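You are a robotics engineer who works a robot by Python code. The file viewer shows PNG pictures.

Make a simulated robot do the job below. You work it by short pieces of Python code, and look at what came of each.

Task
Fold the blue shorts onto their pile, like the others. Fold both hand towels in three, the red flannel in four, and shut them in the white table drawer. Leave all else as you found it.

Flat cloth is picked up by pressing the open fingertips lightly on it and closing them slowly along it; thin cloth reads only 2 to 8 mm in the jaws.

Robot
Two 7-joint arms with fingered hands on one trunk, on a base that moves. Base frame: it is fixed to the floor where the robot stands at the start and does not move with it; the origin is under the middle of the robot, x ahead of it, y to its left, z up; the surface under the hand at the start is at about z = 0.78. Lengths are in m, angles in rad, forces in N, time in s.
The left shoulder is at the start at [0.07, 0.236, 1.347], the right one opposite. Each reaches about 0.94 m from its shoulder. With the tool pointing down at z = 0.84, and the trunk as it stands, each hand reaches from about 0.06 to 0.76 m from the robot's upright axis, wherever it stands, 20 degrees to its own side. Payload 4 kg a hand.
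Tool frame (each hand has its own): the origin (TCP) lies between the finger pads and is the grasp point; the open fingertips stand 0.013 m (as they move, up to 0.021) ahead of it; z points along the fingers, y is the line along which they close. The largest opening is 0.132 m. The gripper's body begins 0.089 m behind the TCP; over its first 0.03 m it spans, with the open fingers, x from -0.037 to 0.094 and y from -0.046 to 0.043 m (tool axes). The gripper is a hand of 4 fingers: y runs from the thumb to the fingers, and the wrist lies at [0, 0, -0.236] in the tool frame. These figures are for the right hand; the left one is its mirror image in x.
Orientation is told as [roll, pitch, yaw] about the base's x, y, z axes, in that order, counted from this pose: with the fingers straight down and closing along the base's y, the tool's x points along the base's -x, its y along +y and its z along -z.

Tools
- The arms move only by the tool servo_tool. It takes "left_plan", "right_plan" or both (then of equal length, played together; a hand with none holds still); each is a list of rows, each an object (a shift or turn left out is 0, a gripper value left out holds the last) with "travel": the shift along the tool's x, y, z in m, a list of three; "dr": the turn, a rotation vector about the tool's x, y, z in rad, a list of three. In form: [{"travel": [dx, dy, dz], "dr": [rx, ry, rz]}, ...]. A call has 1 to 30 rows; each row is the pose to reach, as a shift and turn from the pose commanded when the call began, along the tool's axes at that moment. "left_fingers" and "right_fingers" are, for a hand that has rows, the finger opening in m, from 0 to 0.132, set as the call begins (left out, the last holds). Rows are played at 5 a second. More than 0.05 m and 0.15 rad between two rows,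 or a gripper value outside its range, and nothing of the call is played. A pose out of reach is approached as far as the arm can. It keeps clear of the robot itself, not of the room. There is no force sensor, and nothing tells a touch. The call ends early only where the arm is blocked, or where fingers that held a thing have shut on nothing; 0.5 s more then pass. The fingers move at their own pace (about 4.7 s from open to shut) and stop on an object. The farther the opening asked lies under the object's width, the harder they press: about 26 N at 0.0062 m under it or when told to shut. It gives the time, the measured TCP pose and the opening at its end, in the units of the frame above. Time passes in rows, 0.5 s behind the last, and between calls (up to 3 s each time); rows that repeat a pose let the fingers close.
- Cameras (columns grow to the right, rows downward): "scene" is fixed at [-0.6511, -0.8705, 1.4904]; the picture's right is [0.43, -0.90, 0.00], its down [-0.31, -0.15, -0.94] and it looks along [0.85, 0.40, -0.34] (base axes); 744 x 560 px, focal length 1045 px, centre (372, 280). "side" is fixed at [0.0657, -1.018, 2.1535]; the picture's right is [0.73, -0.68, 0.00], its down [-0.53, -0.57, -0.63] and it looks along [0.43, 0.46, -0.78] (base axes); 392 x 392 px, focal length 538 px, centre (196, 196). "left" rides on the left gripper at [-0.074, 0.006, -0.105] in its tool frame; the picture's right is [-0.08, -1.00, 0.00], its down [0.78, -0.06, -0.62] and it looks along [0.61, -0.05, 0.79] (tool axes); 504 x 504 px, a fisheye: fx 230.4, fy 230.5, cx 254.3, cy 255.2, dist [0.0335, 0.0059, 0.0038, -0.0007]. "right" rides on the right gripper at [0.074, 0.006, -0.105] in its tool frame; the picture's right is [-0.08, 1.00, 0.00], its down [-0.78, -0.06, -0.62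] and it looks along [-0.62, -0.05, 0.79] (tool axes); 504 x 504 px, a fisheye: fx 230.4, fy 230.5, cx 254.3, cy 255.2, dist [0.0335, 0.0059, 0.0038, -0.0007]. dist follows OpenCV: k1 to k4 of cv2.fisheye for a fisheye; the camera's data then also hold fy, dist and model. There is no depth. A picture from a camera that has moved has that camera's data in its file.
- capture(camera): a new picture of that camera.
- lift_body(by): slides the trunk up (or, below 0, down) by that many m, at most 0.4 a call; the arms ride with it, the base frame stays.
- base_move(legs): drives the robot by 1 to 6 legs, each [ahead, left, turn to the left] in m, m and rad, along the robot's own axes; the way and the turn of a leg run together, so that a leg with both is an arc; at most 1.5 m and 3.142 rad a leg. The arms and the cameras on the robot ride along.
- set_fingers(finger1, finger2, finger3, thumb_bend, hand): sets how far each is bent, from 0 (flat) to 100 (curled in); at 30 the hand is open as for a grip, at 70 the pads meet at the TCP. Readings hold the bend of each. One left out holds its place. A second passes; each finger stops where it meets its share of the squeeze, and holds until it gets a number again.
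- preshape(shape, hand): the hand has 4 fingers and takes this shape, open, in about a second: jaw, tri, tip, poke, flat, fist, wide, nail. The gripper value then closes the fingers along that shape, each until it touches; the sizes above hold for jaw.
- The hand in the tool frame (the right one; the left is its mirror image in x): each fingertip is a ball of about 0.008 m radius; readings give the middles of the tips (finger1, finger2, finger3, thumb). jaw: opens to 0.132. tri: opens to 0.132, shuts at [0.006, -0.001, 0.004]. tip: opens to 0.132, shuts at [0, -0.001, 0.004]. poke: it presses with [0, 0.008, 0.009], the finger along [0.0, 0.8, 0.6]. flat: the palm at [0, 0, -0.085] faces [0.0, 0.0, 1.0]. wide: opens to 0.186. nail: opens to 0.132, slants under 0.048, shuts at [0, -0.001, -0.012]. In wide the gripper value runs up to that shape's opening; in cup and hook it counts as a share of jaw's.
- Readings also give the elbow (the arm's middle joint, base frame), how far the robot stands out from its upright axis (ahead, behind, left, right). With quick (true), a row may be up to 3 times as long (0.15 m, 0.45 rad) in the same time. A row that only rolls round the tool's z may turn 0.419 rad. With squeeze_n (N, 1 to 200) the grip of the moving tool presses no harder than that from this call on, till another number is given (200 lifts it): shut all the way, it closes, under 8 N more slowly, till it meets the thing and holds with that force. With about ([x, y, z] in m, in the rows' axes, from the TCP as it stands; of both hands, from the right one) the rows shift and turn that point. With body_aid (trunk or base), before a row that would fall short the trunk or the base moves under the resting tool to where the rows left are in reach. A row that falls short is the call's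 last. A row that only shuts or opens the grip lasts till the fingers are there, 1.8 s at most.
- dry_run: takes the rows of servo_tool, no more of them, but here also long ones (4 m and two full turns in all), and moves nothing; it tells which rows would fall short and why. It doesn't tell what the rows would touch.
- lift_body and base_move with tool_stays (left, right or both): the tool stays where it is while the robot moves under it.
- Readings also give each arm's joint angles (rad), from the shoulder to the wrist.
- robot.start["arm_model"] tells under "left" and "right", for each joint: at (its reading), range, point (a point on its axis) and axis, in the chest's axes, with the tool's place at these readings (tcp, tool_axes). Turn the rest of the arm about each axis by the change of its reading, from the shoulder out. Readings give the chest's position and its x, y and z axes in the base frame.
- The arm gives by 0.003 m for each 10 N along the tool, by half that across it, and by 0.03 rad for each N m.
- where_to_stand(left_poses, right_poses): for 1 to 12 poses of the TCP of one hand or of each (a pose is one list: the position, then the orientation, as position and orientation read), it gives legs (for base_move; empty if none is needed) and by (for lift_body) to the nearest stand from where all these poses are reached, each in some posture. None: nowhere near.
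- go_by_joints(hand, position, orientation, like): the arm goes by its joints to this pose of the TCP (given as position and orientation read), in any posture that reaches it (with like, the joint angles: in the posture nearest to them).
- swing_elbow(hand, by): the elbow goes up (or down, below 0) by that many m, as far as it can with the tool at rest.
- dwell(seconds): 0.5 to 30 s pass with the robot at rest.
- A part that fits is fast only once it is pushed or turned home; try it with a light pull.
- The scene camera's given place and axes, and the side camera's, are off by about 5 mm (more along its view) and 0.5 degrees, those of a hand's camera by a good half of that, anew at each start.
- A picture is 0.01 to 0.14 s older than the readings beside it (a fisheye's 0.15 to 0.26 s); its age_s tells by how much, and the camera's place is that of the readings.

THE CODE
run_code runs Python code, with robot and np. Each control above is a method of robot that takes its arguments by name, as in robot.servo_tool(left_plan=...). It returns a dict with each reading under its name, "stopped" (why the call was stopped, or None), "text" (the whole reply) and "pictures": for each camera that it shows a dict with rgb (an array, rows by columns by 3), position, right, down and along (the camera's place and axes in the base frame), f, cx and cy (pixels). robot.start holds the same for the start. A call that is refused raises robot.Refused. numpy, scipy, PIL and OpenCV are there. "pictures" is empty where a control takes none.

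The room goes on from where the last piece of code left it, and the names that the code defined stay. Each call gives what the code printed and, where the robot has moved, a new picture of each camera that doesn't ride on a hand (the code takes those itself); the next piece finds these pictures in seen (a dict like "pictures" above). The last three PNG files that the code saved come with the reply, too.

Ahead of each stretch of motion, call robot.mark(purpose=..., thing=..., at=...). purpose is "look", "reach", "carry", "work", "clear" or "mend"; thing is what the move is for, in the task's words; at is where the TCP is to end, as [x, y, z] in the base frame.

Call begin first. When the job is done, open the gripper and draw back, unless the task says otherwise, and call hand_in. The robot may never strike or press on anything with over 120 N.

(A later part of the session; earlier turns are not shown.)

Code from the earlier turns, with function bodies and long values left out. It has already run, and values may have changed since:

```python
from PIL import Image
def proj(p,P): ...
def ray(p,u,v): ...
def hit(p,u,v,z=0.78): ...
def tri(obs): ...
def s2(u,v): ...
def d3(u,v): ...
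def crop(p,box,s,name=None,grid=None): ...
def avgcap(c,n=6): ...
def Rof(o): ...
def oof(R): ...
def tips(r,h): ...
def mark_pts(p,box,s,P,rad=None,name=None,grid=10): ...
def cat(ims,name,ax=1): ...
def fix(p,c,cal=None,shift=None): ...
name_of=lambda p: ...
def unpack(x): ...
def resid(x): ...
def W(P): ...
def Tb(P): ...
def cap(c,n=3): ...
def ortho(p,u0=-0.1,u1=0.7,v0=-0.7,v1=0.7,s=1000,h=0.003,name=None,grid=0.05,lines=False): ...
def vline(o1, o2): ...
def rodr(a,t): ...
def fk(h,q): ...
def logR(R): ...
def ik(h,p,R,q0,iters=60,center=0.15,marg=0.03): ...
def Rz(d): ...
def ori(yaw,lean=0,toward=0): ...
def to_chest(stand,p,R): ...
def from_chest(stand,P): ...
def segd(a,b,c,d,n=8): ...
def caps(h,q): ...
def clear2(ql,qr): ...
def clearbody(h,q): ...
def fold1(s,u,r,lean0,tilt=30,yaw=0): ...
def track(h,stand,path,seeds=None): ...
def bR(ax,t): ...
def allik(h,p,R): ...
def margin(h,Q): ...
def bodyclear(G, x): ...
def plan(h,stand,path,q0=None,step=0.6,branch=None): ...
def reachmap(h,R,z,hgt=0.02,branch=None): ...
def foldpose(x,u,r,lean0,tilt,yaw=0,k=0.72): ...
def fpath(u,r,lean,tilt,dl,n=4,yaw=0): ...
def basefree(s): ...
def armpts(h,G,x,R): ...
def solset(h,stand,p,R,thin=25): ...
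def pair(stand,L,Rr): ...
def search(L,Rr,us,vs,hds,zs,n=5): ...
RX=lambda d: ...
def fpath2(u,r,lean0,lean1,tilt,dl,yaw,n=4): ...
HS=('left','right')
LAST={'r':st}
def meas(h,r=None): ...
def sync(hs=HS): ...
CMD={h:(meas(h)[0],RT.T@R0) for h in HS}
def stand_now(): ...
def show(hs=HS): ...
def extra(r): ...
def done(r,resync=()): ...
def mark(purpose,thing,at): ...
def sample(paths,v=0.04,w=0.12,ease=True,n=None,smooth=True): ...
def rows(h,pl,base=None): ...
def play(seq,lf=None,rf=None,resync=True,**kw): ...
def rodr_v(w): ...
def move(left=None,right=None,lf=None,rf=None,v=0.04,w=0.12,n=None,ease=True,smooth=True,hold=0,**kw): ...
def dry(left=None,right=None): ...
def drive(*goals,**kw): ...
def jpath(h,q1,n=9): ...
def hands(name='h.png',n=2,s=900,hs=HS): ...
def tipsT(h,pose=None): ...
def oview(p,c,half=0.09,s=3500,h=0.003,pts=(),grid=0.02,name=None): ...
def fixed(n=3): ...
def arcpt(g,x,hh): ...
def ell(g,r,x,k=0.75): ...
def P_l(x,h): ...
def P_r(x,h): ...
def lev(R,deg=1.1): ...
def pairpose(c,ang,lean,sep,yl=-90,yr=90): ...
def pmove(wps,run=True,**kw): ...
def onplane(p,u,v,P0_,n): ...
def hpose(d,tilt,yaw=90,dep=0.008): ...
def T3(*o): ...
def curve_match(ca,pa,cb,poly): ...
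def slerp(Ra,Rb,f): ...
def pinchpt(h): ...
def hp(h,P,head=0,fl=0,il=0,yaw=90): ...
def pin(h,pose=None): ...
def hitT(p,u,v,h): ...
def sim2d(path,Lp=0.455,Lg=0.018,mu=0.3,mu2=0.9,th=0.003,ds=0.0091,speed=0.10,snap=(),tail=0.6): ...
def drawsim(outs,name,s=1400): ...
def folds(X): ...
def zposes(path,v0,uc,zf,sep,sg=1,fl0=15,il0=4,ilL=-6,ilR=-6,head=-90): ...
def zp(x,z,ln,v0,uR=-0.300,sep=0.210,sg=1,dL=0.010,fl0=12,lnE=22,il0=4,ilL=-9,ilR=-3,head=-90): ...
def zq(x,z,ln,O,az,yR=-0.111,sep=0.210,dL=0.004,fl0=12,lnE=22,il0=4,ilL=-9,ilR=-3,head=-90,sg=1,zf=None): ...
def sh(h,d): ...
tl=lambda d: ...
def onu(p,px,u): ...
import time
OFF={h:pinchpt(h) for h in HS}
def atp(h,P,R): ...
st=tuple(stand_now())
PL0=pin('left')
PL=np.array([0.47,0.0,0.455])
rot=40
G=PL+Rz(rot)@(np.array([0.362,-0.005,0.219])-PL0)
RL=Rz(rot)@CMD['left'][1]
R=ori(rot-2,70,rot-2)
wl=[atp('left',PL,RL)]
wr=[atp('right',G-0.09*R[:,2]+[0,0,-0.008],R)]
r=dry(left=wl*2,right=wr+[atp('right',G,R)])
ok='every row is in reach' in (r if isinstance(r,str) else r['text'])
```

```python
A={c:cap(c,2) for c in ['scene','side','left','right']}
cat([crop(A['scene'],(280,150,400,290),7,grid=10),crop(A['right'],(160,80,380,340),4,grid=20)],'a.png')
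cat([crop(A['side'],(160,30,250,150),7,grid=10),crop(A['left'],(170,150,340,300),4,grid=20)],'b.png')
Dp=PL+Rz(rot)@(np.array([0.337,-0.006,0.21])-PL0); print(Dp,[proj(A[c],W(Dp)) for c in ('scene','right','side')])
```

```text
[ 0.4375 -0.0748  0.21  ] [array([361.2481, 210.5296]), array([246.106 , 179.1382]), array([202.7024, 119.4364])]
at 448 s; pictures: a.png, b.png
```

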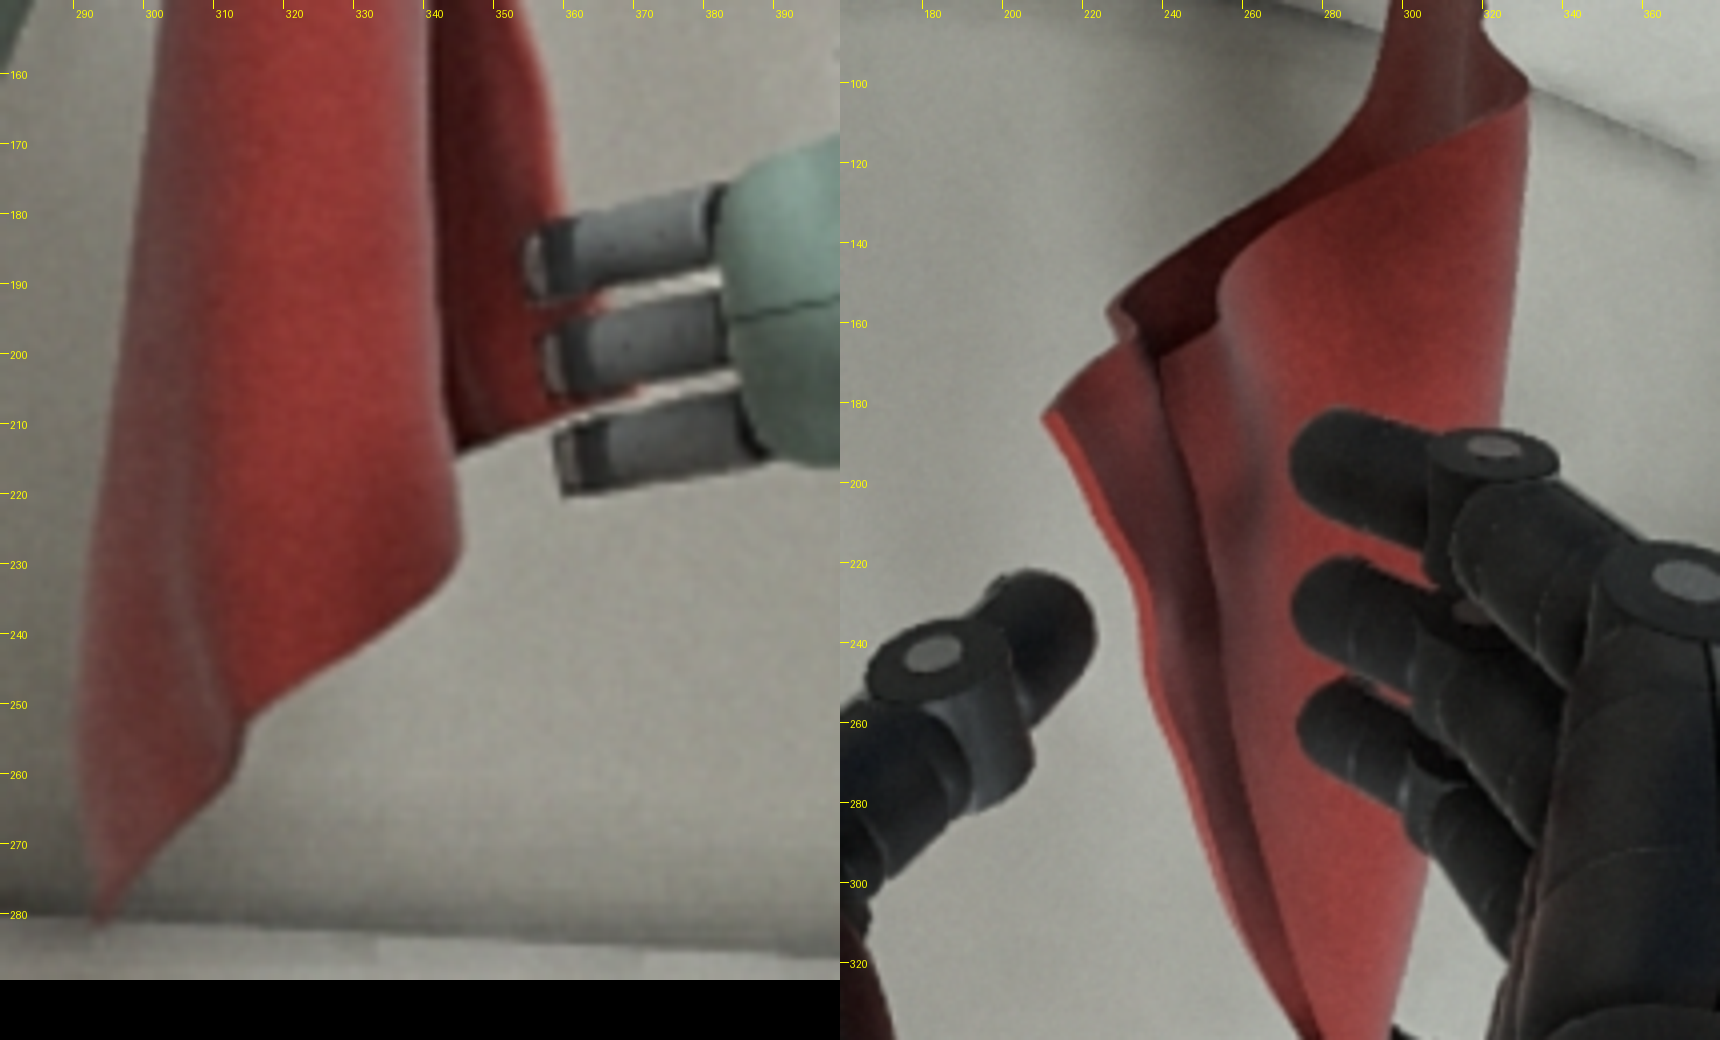

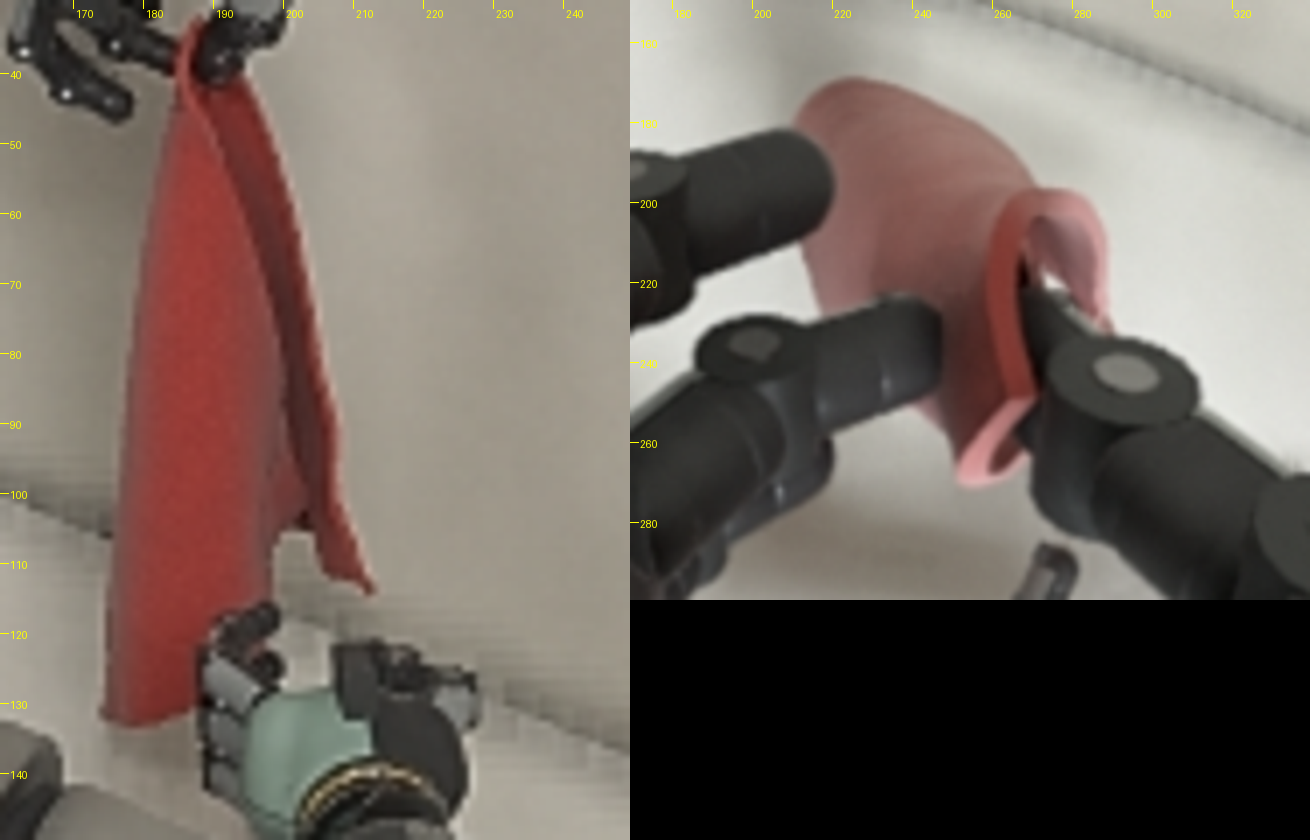

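```python
ims=[]
for i in range(4):
    A={c:cap(c,1) for c in ['right','side','scene']}
    ims.append(cat([crop(A['right'],(190,130,300,270),4,grid=10),crop(A['side'],(180,80,230,130),8,grid=10)],None,0))
cat(ims,'a.png')
crop(A['scene'],(320,150,400,240),8,'b.png',grid=10)
```

```text
at 448 s; pictures: a.png, b.png
```

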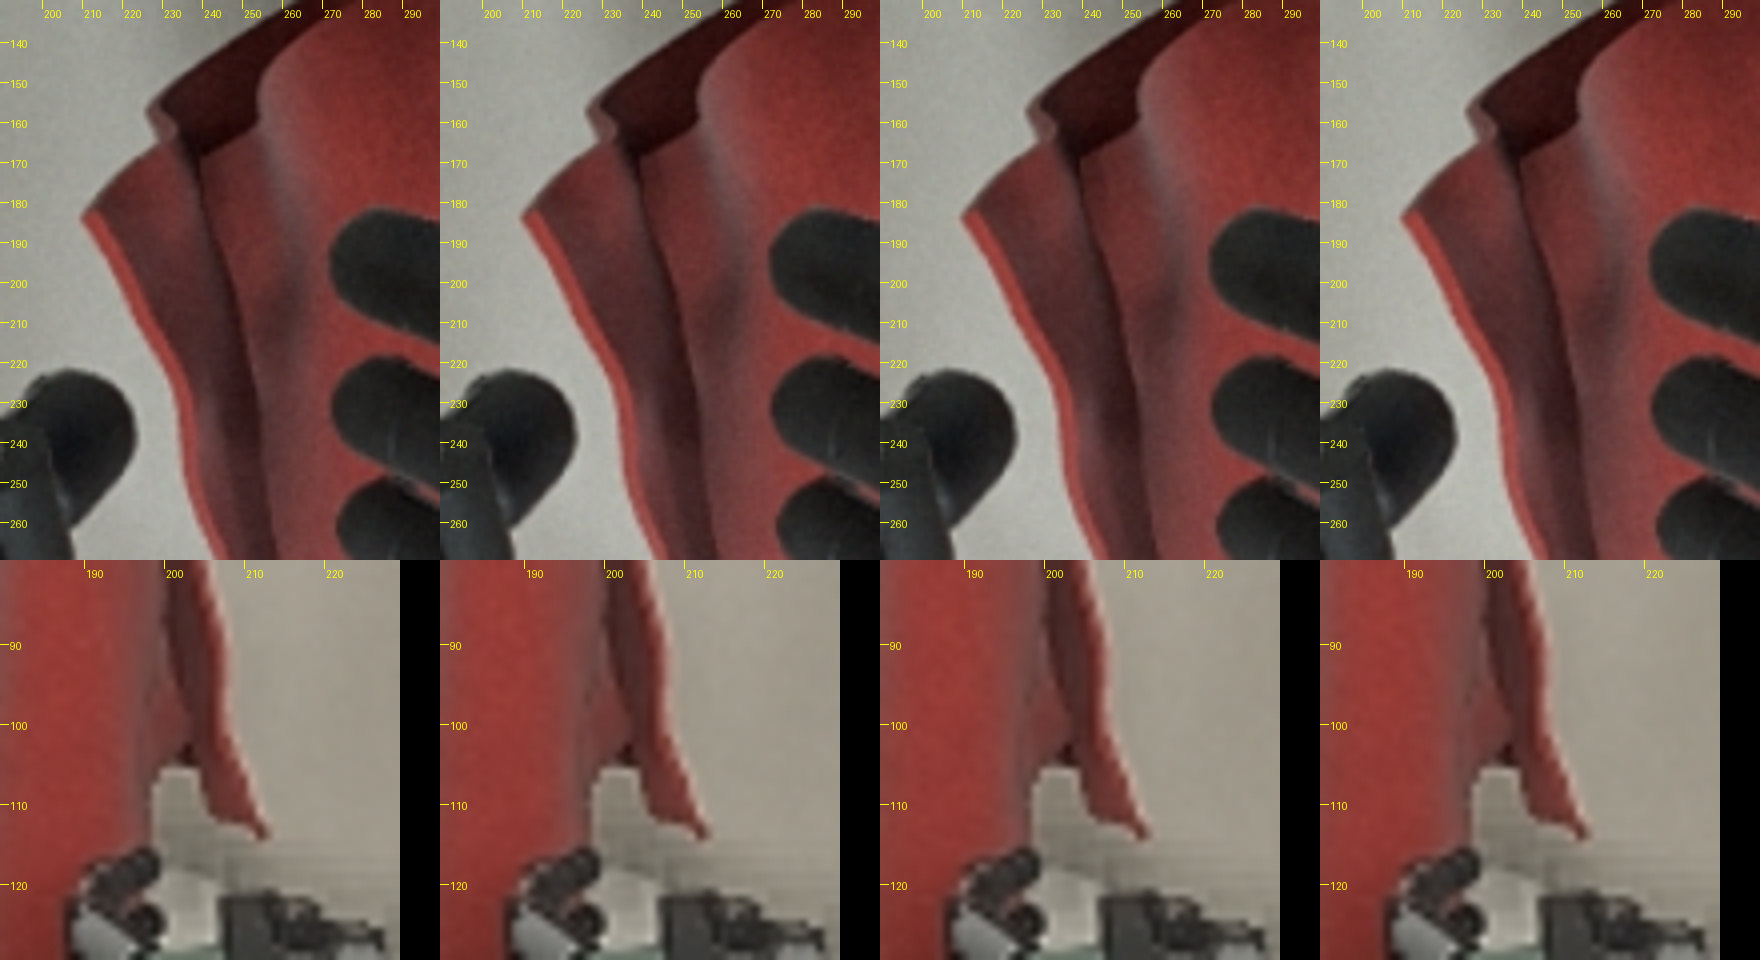

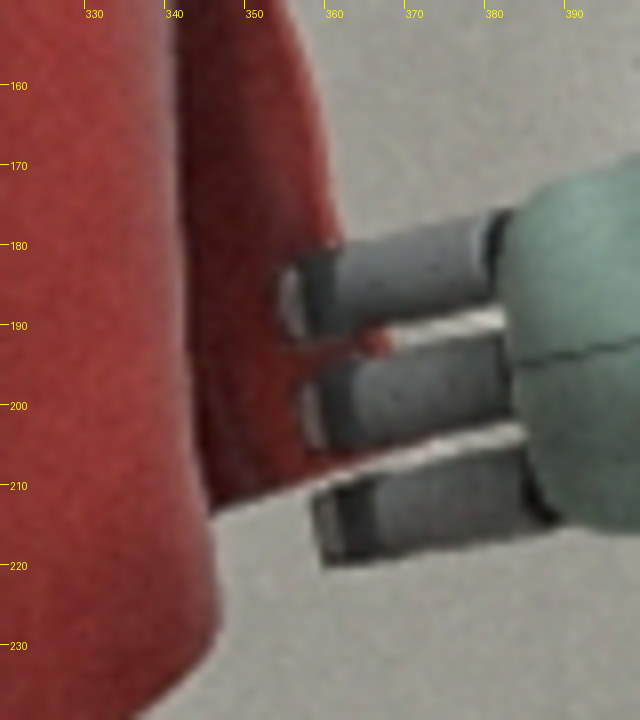

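```python
print(T3(('right',211,183),('side',212.5,114)),T3(('right',211,183),('side',212.5,114),('scene',374,204)))
print('hem',curve_match('right',[(211,183),(216,176),(223,170),(231,165)],'scene',[(375,203.5),(360,208.5),(346,214),(340,216)]))
print('hem',curve_match('right',[(211,183),(216,176),(223,170),(231,165)],'side',[(212.5,114),(209,112),(206,111),(204,105)]))
print('edge',curve_match('right',[(211,183),(219,196),(226,209),(233,222),(236,245),(247,272)],'scene',[(375,203.5),(368,192),(362,180),(359,163),(354,150),(347,120)]))
print('edge',curve_match('right',[(211,183),(219,196),(226,209),(233,222),(236,245),(247,272)],'side',[(212.5,114),(210,108),(207.5,100),(207,90),(204,80),(202,65)]))
print('B',curve_match('right',[(239,168),(248,163),(254,159),(255,148),(265,136),(290,123),(330,104)],'scene',[(338,215),(346,222),(346,229),(340,235),(328,243),(314,253)]))
```

```text
(array([ 0.474, -0.089,  0.21 ]), array([0.0001, 0.0001])) (array([ 0.473, -0.09 ,  0.211]), array([0.0013, 0.0008, 0.0016]))
hem [[ 0.478 -0.087  0.21   0.   ]
 [ 0.487 -0.077  0.204  0.   ]
 [ 0.494 -0.065  0.198  0.   ]
 [ 0.495 -0.054  0.193  0.   ]]
hem [[ 0.474 -0.089  0.21   0.   ]
 [ 0.481 -0.08   0.204  0.   ]
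 [ 0.488 -0.068  0.198  0.   ]
 [ 0.492 -0.055  0.193  0.   ]]
edge [[ 0.471 -0.092  0.212  0.002]
 [ 0.444 -0.098  0.222  0.   ]
 [ 0.455 -0.086  0.234  0.   ]
 [ 0.46  -0.078  0.248  0.   ]
 [ 0.481 -0.065  0.277  0.   ]
 [ 0.48  -0.054  0.311  0.   ]]
edge [[ 0.474 -0.089  0.21   0.   ]
 [ 0.476 -0.081  0.223  0.   ]
 [ 0.478 -0.074  0.237  0.   ]
 [ 0.487 -0.062  0.253  0.   ]
 [ 0.476 -0.067  0.275  0.   ]
 [ 0.489 -0.049  0.315  0.   ]]
B [[ 0.516 -0.024  0.186  0.01 ]
 [ 0.501 -0.024  0.186  0.005]
 [ 0.492 -0.024  0.186  0.002]
 [ 0.464 -0.043  0.179  0.   ]
 [ 0.446 -0.045  0.171  0.   ]
 [ 0.427 -0.03   0.161  0.   ]
 [ 0.403 -0.001  0.142  0.   ]]
at 448 s; pictures: none, as the robot has not moved
```

```python
G=np.array([0.4845,-0.067,0.218]); R=ori(56,72,56)
OFF['right']=np.array([0,-0.0014,0.0035])
wr=[atp('right',G-0.075*R[:,2]+[-0.004,0.002,-0.002],ori(53,72,53)),atp('right',G-0.04*R[:,2]+[0,0,-0.003],R),atp('right',G,R)]
mark('reach','red flannel',wr[-1][0])
move(right=wr,v=0.015,w=0.08,hold=2); show(['right'])
A={c:cap(c,2) for c in ['scene','side','right']}
cat([crop(A['scene'],(320,160,420,250),7,grid=10),crop(A['right'],(170,140,340,320),4,grid=10),crop(A['side'],(180,80,240,140),8,grid=10)],'a.png')
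print(proj(A['scene'],W(tipsT('right'))),proj(A['side'],W(tipsT('right'))))
```

```text
NOTE: right joints allow a turn about the tool's z of: [3.665, -2.793]
right p [ 0.4817 -0.0692  0.2183] err [ 0.0001 -0.0001 -0.0002] aerr 0.003 w 0.0293 q [ 1.31  0.9  -2.03  1.71  0.25  0.24 -0.35] elb [ 0.12 -0.44  0.49]
stand [-0.103  0.08  -7.619  1.35 ] t 450.3
[[354.5281 214.6891]
 [351.7738 201.5703]
 [348.5468 188.9383]
 [370.1348 196.7757]] [[202.3039 116.5626]
 [201.544  109.8874]
 [200.442  103.3742]
 [214.7605 106.1021]]
at 450 s; pictures: scene, side, a.png
```

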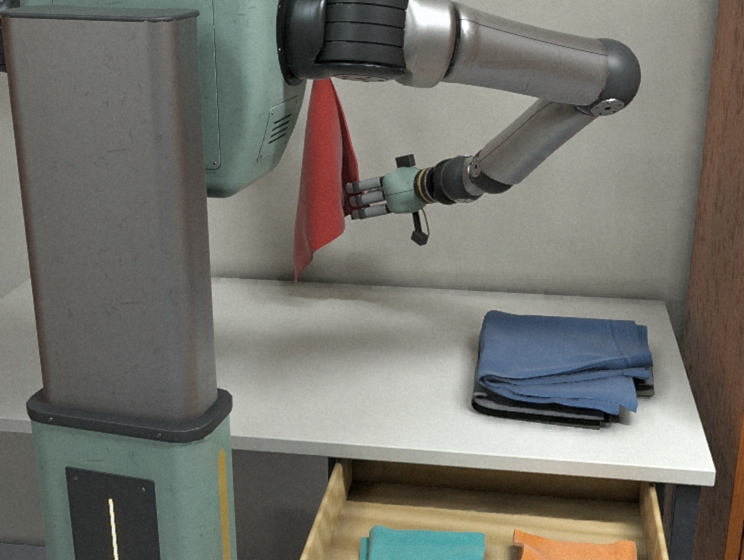

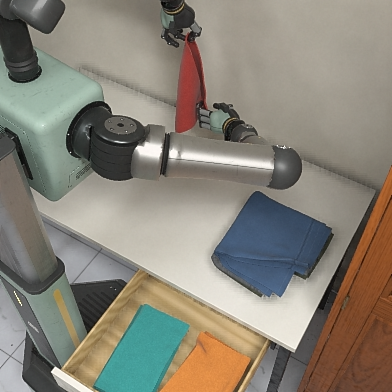

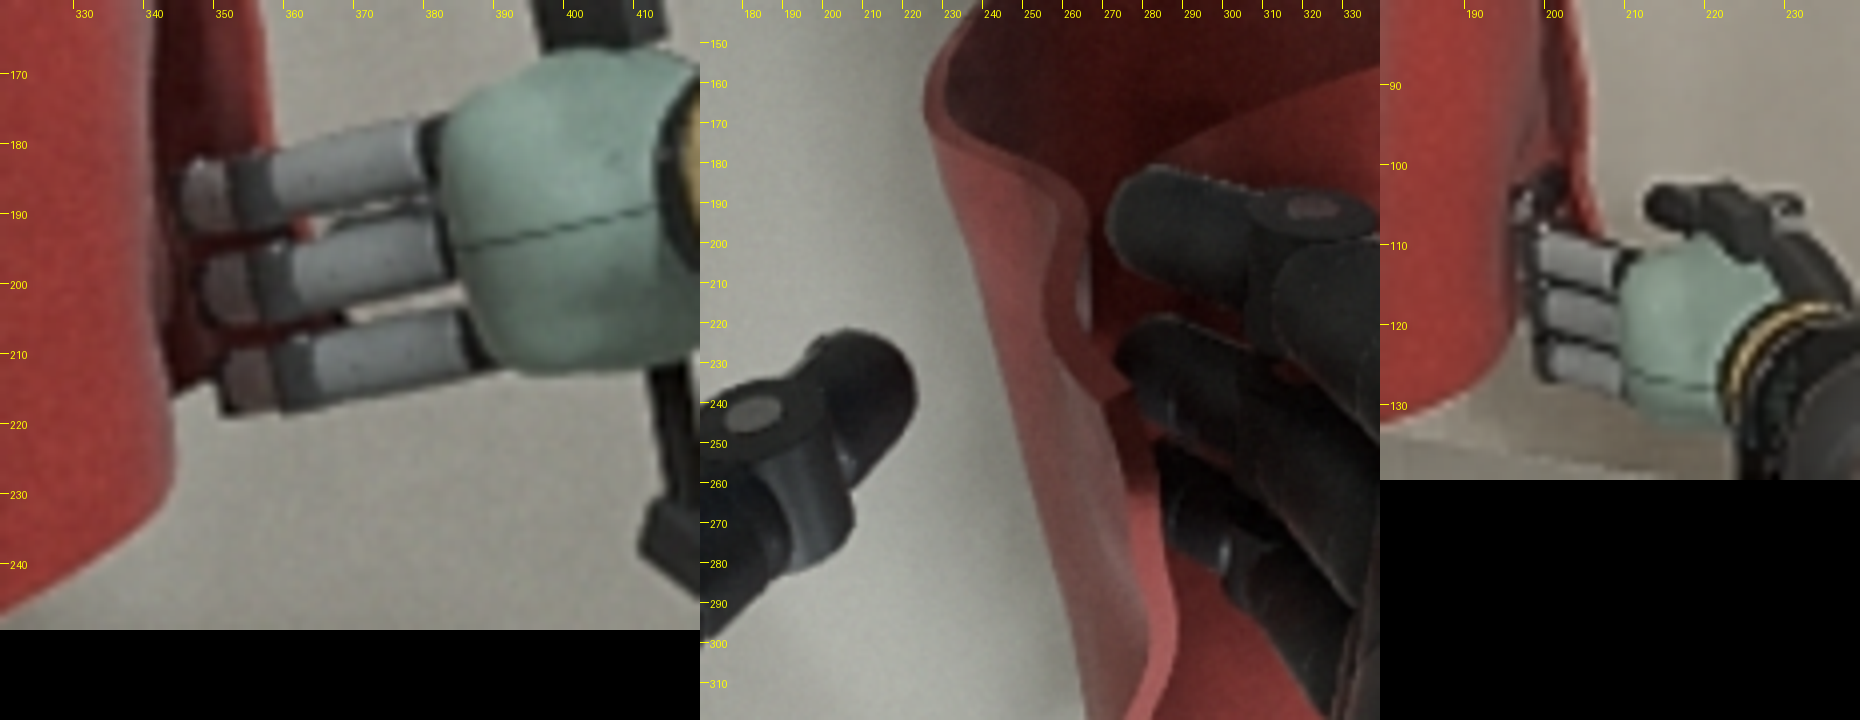

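```python
p,R=meas('right')
for s in [(368,205),(370,205),(372,205)]:
    X,res=T3(('right',274,238),('scene',*s)); print(X,res,'tool',(R.T@(X-p)).round(3),proj(A['side'],W(X)))
E=curve_match('scene',[(366,194),(362,186),(359,178),(357,165)],'right',[(274,238),(277,260),(286,290),(278,318),(276,340)]); print(((E[:,:3]-p)@R).round(3),E[:,3])
im=crop(A['right'],(220,160,310,320),7); a=np.array(im).astype(float); a=(255*(a/255)**0.5).astype(np.uint8)
im2=crop(A['scene'],(335,170,395,230),14); b=np.array(im2).astype(float); b=(255*(b/255)**0.6).astype(np.uint8)
cat([Image.fromarray(a),Image.fromarray(b)],'a.png')
```

```text
[ 0.456 -0.083  0.213] [0.0017 0.0017] tool [ 0.013  0.014 -0.023] [207.966 116.169]
[ 0.455 -0.086  0.213] [0.0026 0.0026] tool [ 0.014  0.013 -0.026] [208.6325 116.6973]
[ 0.453 -0.089  0.213] [0.0035 0.0035] tool [ 0.015  0.013 -0.029] [209.1394 117.4152]
[[-0.009  0.018 -0.031]
 [-0.023  0.018 -0.025]
 [-0.038  0.017 -0.021]
 [-0.06   0.015 -0.021]] [0. 0. 0. 0.]
at 450 s; pictures: a.png
```

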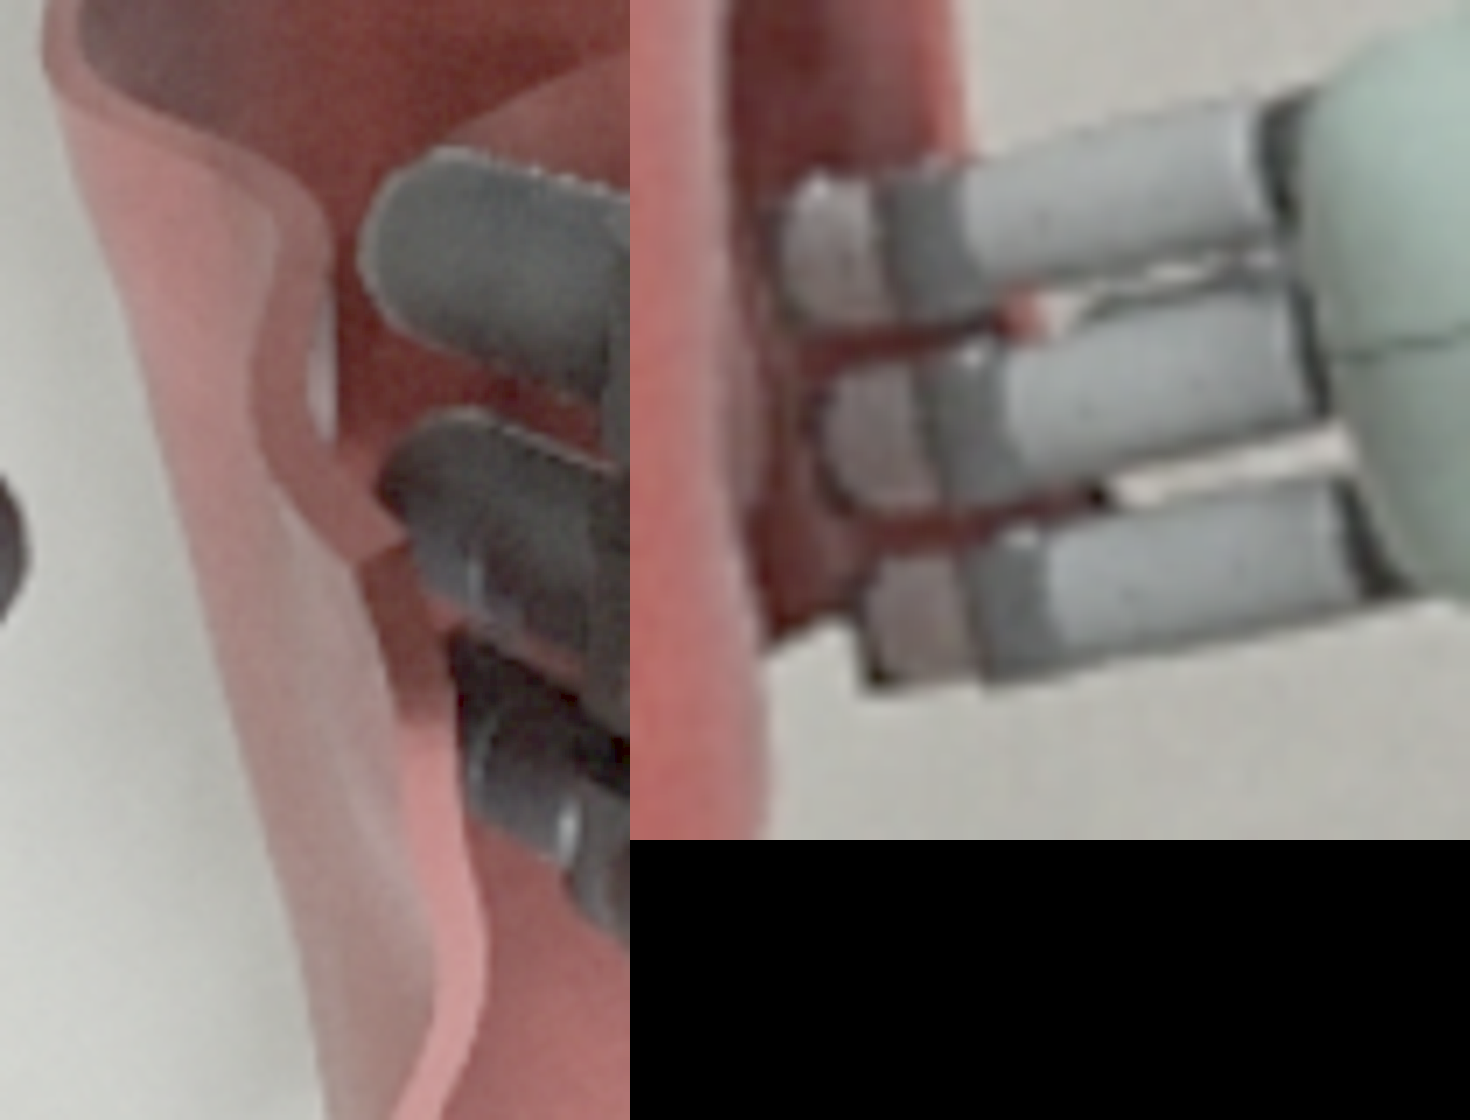

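```python
done(robot.set_fingers(finger1=60,finger2=74,finger3=60,thumb_bend=71,hand='right'))
for h in HS:
    t=np.array(LAST['r'][h+'_fingertips']); print(LAST['r'][h+'_bend'],np.linalg.norm(t[1]-t[3]))
OFF={h:pinchpt(h) for h in HS}
print(np.linalg.norm(pin('left')-pin('right')))
A={c:cap(c,2) for c in ['scene','side','right','left']}
cat([crop(A['scene'],(320,160,420,250),6,grid=10),crop(A['right'],(170,140,340,320),4,grid=10),crop(A['left'],(170,140,340,320),3,grid=10)],'a.png')
```

```text
[60.0, 71.0, 60.0, 70.0] 0.018049930747789593
[60.0, 70.0, 60.0, 69.0] 0.019106543381784157
0.24721727424328985
at 452 s; pictures: scene, side, a.png
```

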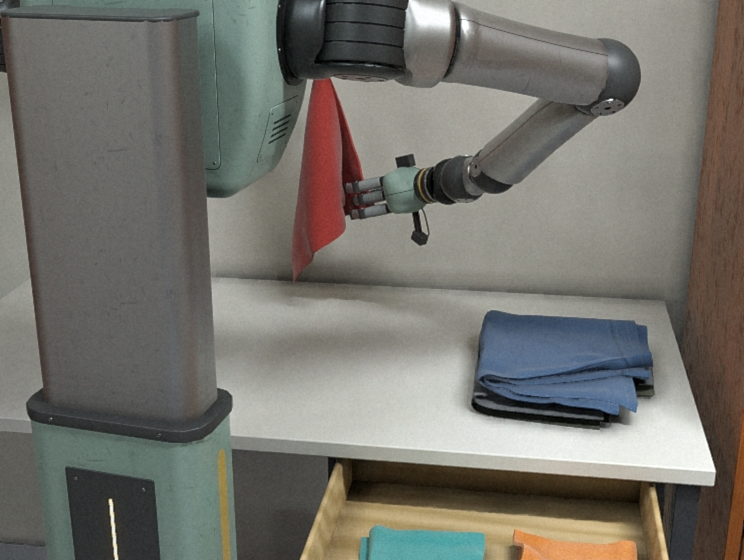

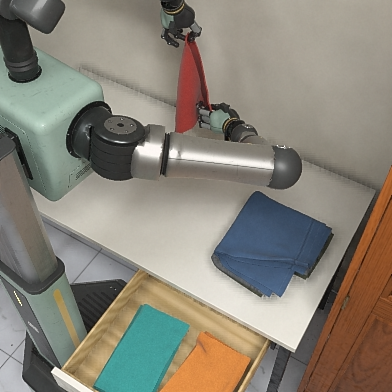

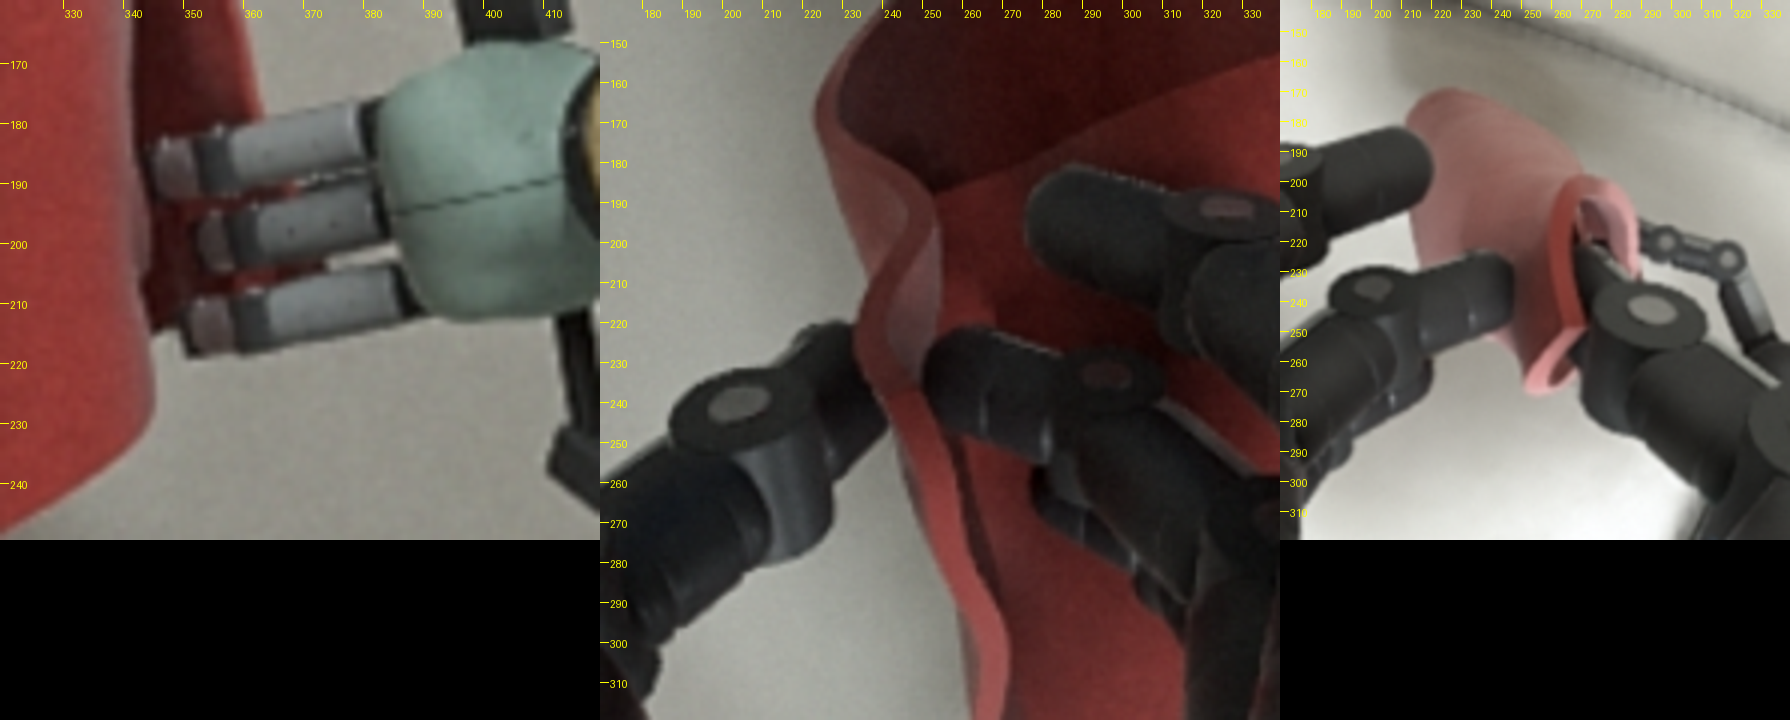

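```python
def fq(x,z,fl,O,head,sep=0.245,ilL=15,ilR=10,dz=0.0,dx=0.0):
    ex=Rz(head)@np.array([1.,0,0]); ey=Rz(head)@np.array([0,1.,0]); c=np.array([O[0],O[1],0])+ex*x+[0,0,z]
    return hp('left',c+ey*sep/2+[0,0,dz/2]+ex*dx/2,head,fl,ilL,-90),hp('right',c-ey*sep/2-[0,0,dz/2]-ex*dx/2,head,fl,ilR,90)
st=tuple(stand_now()); qL=np.array(LAST['r']['left_joint angles']); qR=np.array(LAST['r']['right_joint angles'])
def spread(O,head,zE=0.31):
    LE,RE=fq(-0.035,zE,10,O,head,0.243,22,12); AE=pin('left',LE); A0=pin('left'); D0=pin('right'); az0=np.degrees(np.arctan2(*(D0-A0)[[1,0]]))
    wl=[];wr=[]
    for f,th,zf in [(0.22,35,0.06),(0.48,55,0.2),(0.76,74,0.52)]:
        a=A0+(AE-A0)*f; a[2]=A0[2]+(AE[2]-A0[2])*zf; az=az0+(head-90-az0)*f
        d=a+0.241*np.r_[np.sin(np.radians(th))*(Rz(az)@[1,0,0])[:2],-np.cos(np.radians(th))]
        wl.append(atp('left',a,slerp(CMD['left'][1],LE[1],min(1,f*1.15)))); wr.append(atp('right',d,slerp(CMD['right'][1],RE[1],f)))
    return wl+[LE],wr+[RE]
for head in (0,8,15,25):
  for O in [(0.36,0.02),(0.36,0.06)]:
    wl,wr=spread(O,head)
    lay=[fq(*a,O,head) for a in [(0.04,0.25,10),(0.165,0.137,5),(0.1,0.1,15),(0.02,0.033,22),(-0.03,0.036,25)]]
    bl,ql=plan('left',st,[CMD['left']]+wl+[a for a,b in lay],q0=qL,step=0.8); br,qr=plan('right',st,[CMD['right']]+wr+[b for a,b in lay],q0=qR,step=0.8)
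    print(head,O,round(bl,2),round(br,2),ql[:,6].round(2),qr[:,3].round(2))
```

```text
Traceback (most recent call last):
  File "code199", line 18, in <module>
    print(head,O,round(bl,2),round(br,2),ql[:,6].round(2),qr[:,3].round(2))
                                         ~~^^^^^
TypeError: 'NoneType' object is not subscriptable
at 452 s; pictures: none, as the robot has not moved
```

```python
for head in (0,8,15,25):
  for O in [(0.36,0.02),(0.36,0.06)]:
    wl,wr=spread(O,head)
    lay=[fq(*a,O,head) for a in [(0.04,0.25,10),(0.165,0.137,5),(0.1,0.1,15),(0.02,0.033,22),(-0.03,0.036,25)]]
    bl,ql=plan('left',st,[CMD['left']]+wl+[a for a,b in lay],q0=qL,step=0.9); br,qr=plan('right',st,[CMD['right']]+wr+[b for a,b in lay],q0=qR,step=0.9)
    print(head,O,round(bl,2),round(br,2),None if ql is None else ql[:,6].round(2),None if qr is None else qr[:,3].round(2))
```

```text
0 (0.36, 0.02) -1 0.26 None [1.7  1.83 1.97 2.14 2.26 1.96 1.16 1.6  1.82 1.98]
0 (0.36, 0.06) -1 0.27 None [1.7  1.83 1.99 2.15 2.24 1.95 1.14 1.58 1.8  1.97]
8 (0.36, 0.02) -2.0 0.34 [-1.11 -1.45 -1.95 -2.56 -2.85 -2.95 -0.25  0.    1.25  1.35] [1.7  1.8  1.92 2.06 2.17 1.87 1.01 1.5  1.75 1.92]
8 (0.36, 0.06) -1 0.35 None [1.7  1.81 1.94 2.07 2.17 1.86 0.98 1.48 1.74 1.92]
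15 (0.36, 0.02) -1 0.4 None [1.7  1.78 1.87 1.98 2.1  1.79 0.89 1.42 1.68 1.86]
15 (0.36, 0.06) -1 0.35 None [1.7  1.8  1.9  2.01 2.09 1.76 0.87 1.4  1.67 1.85]
25 (0.36, 0.02) -1 0.21 None [1.7  1.76 1.81 1.88 1.97 1.64 0.75 1.31 1.57 1.75]
25 (0.36, 0.06) -1 0.15 None [1.7  1.77 1.83 1.91 1.97 1.6  0.7  1.29 1.57 1.76]
at 452 s; pictures: none, as the robot has not moved
```

```python
import itertools
res=[]
t0=time.time()
for head,O,ilL in itertools.product((25,35,45,55),[(0.28,-0.04),(0.28,0.03),(0.34,-0.05),(0.34,0.02),(0.30,-0.1)],(8,22)):
    wl,wr=spread(O,head)
    lay=[fq(*a,O,head,ilL=ilL) for a in [(0.04,0.25,10),(0.165,0.137,10),(0.1,0.1,15),(0.02,0.033,22),(-0.03,0.036,25)]]
    bl,ql=plan('left',st,[CMD['left']]+wl+[a for a,b in lay],q0=qL,step=0.9)
    if bl<0: print(head,O,ilL,bl); continue
    br,qr=plan('right',st,[CMD['right']]+wr+[b for a,b in lay],q0=qR,step=0.9)
    print(head,O,ilL,round(bl,2),round(br,2),ql[:,6].round(2))
print(time.time()-t0)
```

```text
25 (0.28, -0.04) 8 -1
25 (0.28, -0.04) 22 -1
25 (0.28, 0.03) 8 -1
25 (0.28, 0.03) 22 -1
25 (0.34, -0.05) 8 -1
25 (0.34, -0.05) 22 -1
25 (0.34, 0.02) 8 -1
25 (0.34, 0.02) 22 -1
25 (0.3, -0.1) 8 0.05 0.31 [-1.11 -1.3  -1.55 -1.81 -1.79 -2.1  -2.64 -2.4  -2.12 -1.9 ]
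25 (0.3, -0.1) 22 0.06 0.31 [-1.11 -1.3  -1.55 -1.81 -1.79 -2.15 -2.75 -2.65 -2.35 -1.89]
35 (0.28, -0.04) 8 -1
35 (0.28, -0.04) 22 -1
35 (0.28, 0.03) 8 -1
35 (0.28, 0.03) 22 -1
35 (0.34, -0.05) 8 0.02 0.41 [-1.11 -1.27 -1.5  -1.71 -1.65 -2.02 -2.57 -2.3  -1.97 -1.76]
35 (0.34, -0.05) 22 0.02 0.41 [-1.11 -1.27 -1.5  -1.71 -1.65 -2.03 -2.75 -2.57 -2.15 -1.65]
35 (0.34, 0.02) 8 -1
35 (0.34, 0.02) 22 -1
35 (0.3, -0.1) 8 -2.0
35 (0.3, -0.1) 22 0.08 0.37 [-1.11 -1.25 -1.41 -1.57 -1.47 -1.76 -2.55 -2.29 -2.85 -2.9 ]
45 (0.28, -0.04) 8 -1
45 (0.28, -0.04) 22 -1
45 (0.28, 0.03) 8 -1
45 (0.28, 0.03) 22 -1
45 (0.34, -0.05) 8 0.02 0.41 [-1.11 -1.2  -1.35 -1.5  -1.37 -1.74 -2.25 -1.99 -1.74 -1.63]
45 (0.34, -0.05) 22 0.08 0.41 [-1.11 -1.2  -1.35 -1.5  -1.37 -1.62 -2.5  -2.2  -2.9  -2.9 ]
45 (0.34, 0.02) 8 -1
45 (0.34, 0.02) 22 -1
45 (0.3, -0.1) 8 -2.0
45 (0.3, -0.1) 22 -2.0
55 (0.28, -0.04) 8 -2.0
55 (0.28, -0.04) 22 -1
55 (0.28, 0.03) 8 -1
55 (0.28, 0.03) 22 -1
55 (0.34, -0.05) 8 -2.0
55 (0.34, -0.05) 22 -2.0
55 (0.34, 0.02) 8 -1
55 (0.34, 0.02) 22 -1
55 (0.3, -0.1) 8 -2.0
55 (0.3, -0.1) 22 -2.0
0.6606824398040771
at 452 s; pictures: none, as the robot has not moved
```

```python
head=25;O=(0.34,0.02)
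wl,wr=spread(O,head)
lay=[fq(*a,O,head,ilL=10) for a in [(0.04,0.25,10),(0.165,0.137,10),(0.1,0.1,15),(0.02,0.033,22),(-0.03,0.036,25)]]
for p,R in wl+[a for a,b in lay]:
    pc,Rc=to_chest(st,p,R); Q,G_=allik('left',pc,Rc)
    print(p.round(3),len(Q),(Q.min(0).round(2),Q.max(0).round(2)) if len(Q) else '')
```

```text
[0.422 0.027 0.449] 15 (array([ 2.17, -0.18, -2.54,  1.92, -1.43,  0.09, -1.45]), array([ 2.86,  0.25, -1.72,  2.02, -0.3 ,  0.4 , -1.09]))
[0.367 0.057 0.429] 9 (array([ 2.15, -0.02, -2.51,  2.22, -1.36,  0.05, -1.71]), array([ 2.91,  0.42, -1.67,  2.28, -0.29,  0.22, -1.5 ]))
[0.309 0.089 0.383] 2 (array([ 2.56,  0.34, -2.29,  2.5 , -0.75,  0.  , -2.01]), array([ 2.65,  0.41, -2.19,  2.5 , -0.62,  0.01, -2.  ]))
[0.258 0.117 0.314] 0 
[0.326 0.149 0.254] 6 (array([ 1.69,  0.26, -2.51,  2.35, -1.41, -0.25, -2.46]), array([ 2.32,  0.63, -1.74,  2.38, -0.62, -0.14, -2.35]))
[0.439 0.202 0.141] 37 (array([ 0.09, -0.38, -2.54,  1.85, -1.05, -2.01, -3.  ]), array([ 1.92,  0.68,  0.41,  1.96,  1.41, -0.18,  1.15]))
[0.38  0.174 0.104] 50 (array([-0.11, -0.31, -2.53,  1.98, -1.38, -1.79, -3.  ]), array([ 1.81,  0.71,  0.23,  2.08,  1.45, -0.47,  1.6 ]))
[0.307 0.14  0.037] 108 (array([-0.37, -0.34, -2.56,  1.96, -1.44, -1.45, -3.  ]), array([ 1.58,  0.58, -0.39,  2.06,  1.46, -0.75,  3.  ]))
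[0.261 0.119 0.04 ] 60 (array([-0.56, -0.4 , -2.51,  2.01, -1.46, -1.62, -2.1 ]), array([ 1.49,  0.64, -0.47,  2.1 ,  1.45, -0.76,  2.9 ]))
at 452 s; pictures: none, as the robot has not moved
```

```python
LAY=[(-0.035,0.30,10),(0.04,0.25,10),(0.165,0.137,10),(0.1,0.1,15),(0.02,0.033,22),(-0.03,0.036,25)]
res=[]
for rel,ah,lat,tz in itertools.product((15,22,30,38),(0.5,0.54,0.58),(-0.06,-0.02,0.03),(1.35,)):
    s0=st[:3]+(tz,); O=np.array(st[:2])+(Rz(st[2])@[ah,lat,0])[:2]; head=st[2]+rel
    wl,wr=spread(O,head,0.30)
    lay=[fq(*a,O,head,ilL=12) for a in LAY[1:]]
    bl,ql=plan('left',s0,[CMD['left']]+wl+[a for a,b in lay],q0=qL,step=0.9)
    br,qr=plan('right',s0,[CMD['right']]+wr+[b for a,b in lay],q0=qR,step=0.9)
    if bl>0 and br>0: res.append((round(min(bl,br),2),rel,ah,lat,tz,round(bl,2),round(br,2),ql[:,6].round(1),ql[:,3].round(1)))
res.sort(key=lambda r:-r[0])
for r in res[:12]: print(*r)
```

```text
0.1 30 0.5 -0.06 1.35 0.1 0.45 [-1.1 -1.3 -1.7 -2.2 -2.3 -2.6 -2.9 -2.8 -2.6 -2.4] [1.7 1.9 2.1 2.3 2.4 2.1 1.7 1.8 1.8 1.9]
0.1 38 0.5 -0.06 1.35 0.1 0.33 [-1.1 -1.3 -1.6 -2.  -2.  -2.3 -2.8 -2.6 -2.4 -2. ] [1.7 1.9 2.1 2.3 2.4 2.2 1.8 1.9 1.8 1.8]
0.05 30 0.5 -0.02 1.35 0.05 0.38 [-1.1 -1.4 -1.8 -2.2 -2.4 -2.6 -3.  -2.8 -2.7 -2.4] [1.7 1.9 2.2 2.3 2.5 2.2 1.7 1.9 1.9 1.9]
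0.03 38 0.5 -0.02 1.35 0.03 0.22 [-1.1 -1.3 -1.6 -2.  -2.1 -2.4 -2.8 -2.7 -2.5 -2.1] [1.7 1.9 2.1 2.3 2.5 2.2 1.8 1.9 1.9 1.9]
0.0 22 0.5 -0.06 1.35 0.0 0.41 [-1.1 -1.4 -1.9 -2.4 -2.6 -2.8 -3.  -2.9 -2.8 -2.7] [1.7 1.9 2.1 2.3 2.4 2.1 1.6 1.8 1.8 1.9]
at 452 s; pictures: none, as the robot has not moved
```

```python
def fq(x,z,fl,O,head,sep=0.245,ilL=15,ilR=10,dz=0.0,dx=0.0,tw=0):
    ex=Rz(head)@np.array([1.,0,0]); ey=Rz(head)@np.array([0,1.,0]); c=np.array([O[0],O[1],0])+ex*x+[0,0,z]
    return hp('left',c+ey*sep/2+[0,0,dz/2]+ex*dx/2,head,fl,ilL,-90+tw),hp('right',c-ey*sep/2-[0,0,dz/2]-ex*dx/2,head,fl,ilR,90)
LAY=[(-0.035,0.29,5),(0.04,0.25,5),(0.165,0.137,0),(0.1,0.1,12),(0.02,0.033,22),(-0.03,0.036,25)]
res=[]; t0=time.time()
for rel,ah,lat,tz,il,tw in itertools.product((15,30,45),(0.46,0.5,0.54),(-0.12,-0.06,0.0),(1.28,1.35,1.42),(0,20,40),(0,15)):
    s0=st[:3]+(tz,); O=np.array(st[:2])+(Rz(st[2])@[ah,lat,0])[:2]; head=st[2]+rel
    lay=[fq(*a,O,head,ilL=il,tw=tw) for a in LAY]
    bl,ql=plan('left',s0,[a for a,b in lay],step=0.7)
    if bl<=0.05 or ql[:,6].max()>0: continue
    br,qr=plan('right',s0,[b for a,b in lay],step=0.7)
    if br>0: res.append((round(min(bl,br),2),rel,ah,lat,tz,il,tw,round(bl,2),round(br,2),ql[:,6].round(1),ql[:,3].round(1)))
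res.sort(key=lambda r:-r[0]); print(time.time()-t0)
for r in res[:25]: print(*r)
```

```text
7.427545070648193
0.19 15 0.46 -0.12 1.28 20 15 0.2 0.19 [-2.3 -2.6 -2.8 -2.8 -2.7 -2.5] [2.3 2.1 1.6 1.9 2.  2.1]
0.17 15 0.46 -0.12 1.28 0 15 0.17 0.19 [-2.2 -2.4 -2.8 -2.6 -2.3 -2. ] [2.1 1.9 1.4 1.7 1.8 1.9]
0.16 30 0.46 -0.12 1.28 20 0 0.16 0.17 [-2.1 -2.4 -2.8 -2.6 -2.3 -1.9] [2.4 2.3 1.9 2.1 2.  2.1]
0.16 30 0.46 -0.12 1.28 20 15 0.16 0.17 [-1.8 -2.2 -2.6 -2.4 -2.  -1.7] [2.4 2.2 1.9 2.  2.  2.1]
0.15 15 0.46 -0.06 1.28 0 15 0.15 0.16 [-2.3 -2.5 -2.8 -2.7 -2.3 -2. ] [2.2 2.  1.5 1.8 2.  2.1]
0.11 30 0.46 -0.06 1.28 0 0 0.12 0.11 [-2.2 -2.4 -2.8 -2.6 -2.2 -1.9] [2.2 2.1 1.7 1.9 2.  2. ]
0.11 30 0.46 -0.06 1.28 0 15 0.12 0.11 [-2.  -2.2 -2.6 -2.3 -1.9 -1.7] [2.2 2.1 1.7 1.9 1.9 2. ]
0.1 15 0.46 -0.06 1.28 20 15 0.1 0.16 [-2.4 -2.7 -2.9 -2.9 -2.8 -2.8] [2.4 2.2 1.6 2.  2.1 2.2]
0.06 30 0.46 -0.12 1.28 0 0 0.06 0.17 [-2.1 -2.4 -2.8 -2.5 -2.2 -2. ] [2.1 2.  1.6 1.8 1.8 1.8]
0.05 15 0.46 -0.12 1.28 0 0 0.05 0.19 [-2.5 -2.6 -3.  -2.8 -2.5 -2.3] [2.1 1.9 1.4 1.7 1.8 1.9]
0.05 15 0.46 0.0 1.28 0 15 0.05 0.17 [-2.4 -2.6 -3.  -2.7 -2.5 -2.1] [2.3 2.1 1.5 1.9 2.  2.2]
at 452 s; pictures: none, as the robot has not moved
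```

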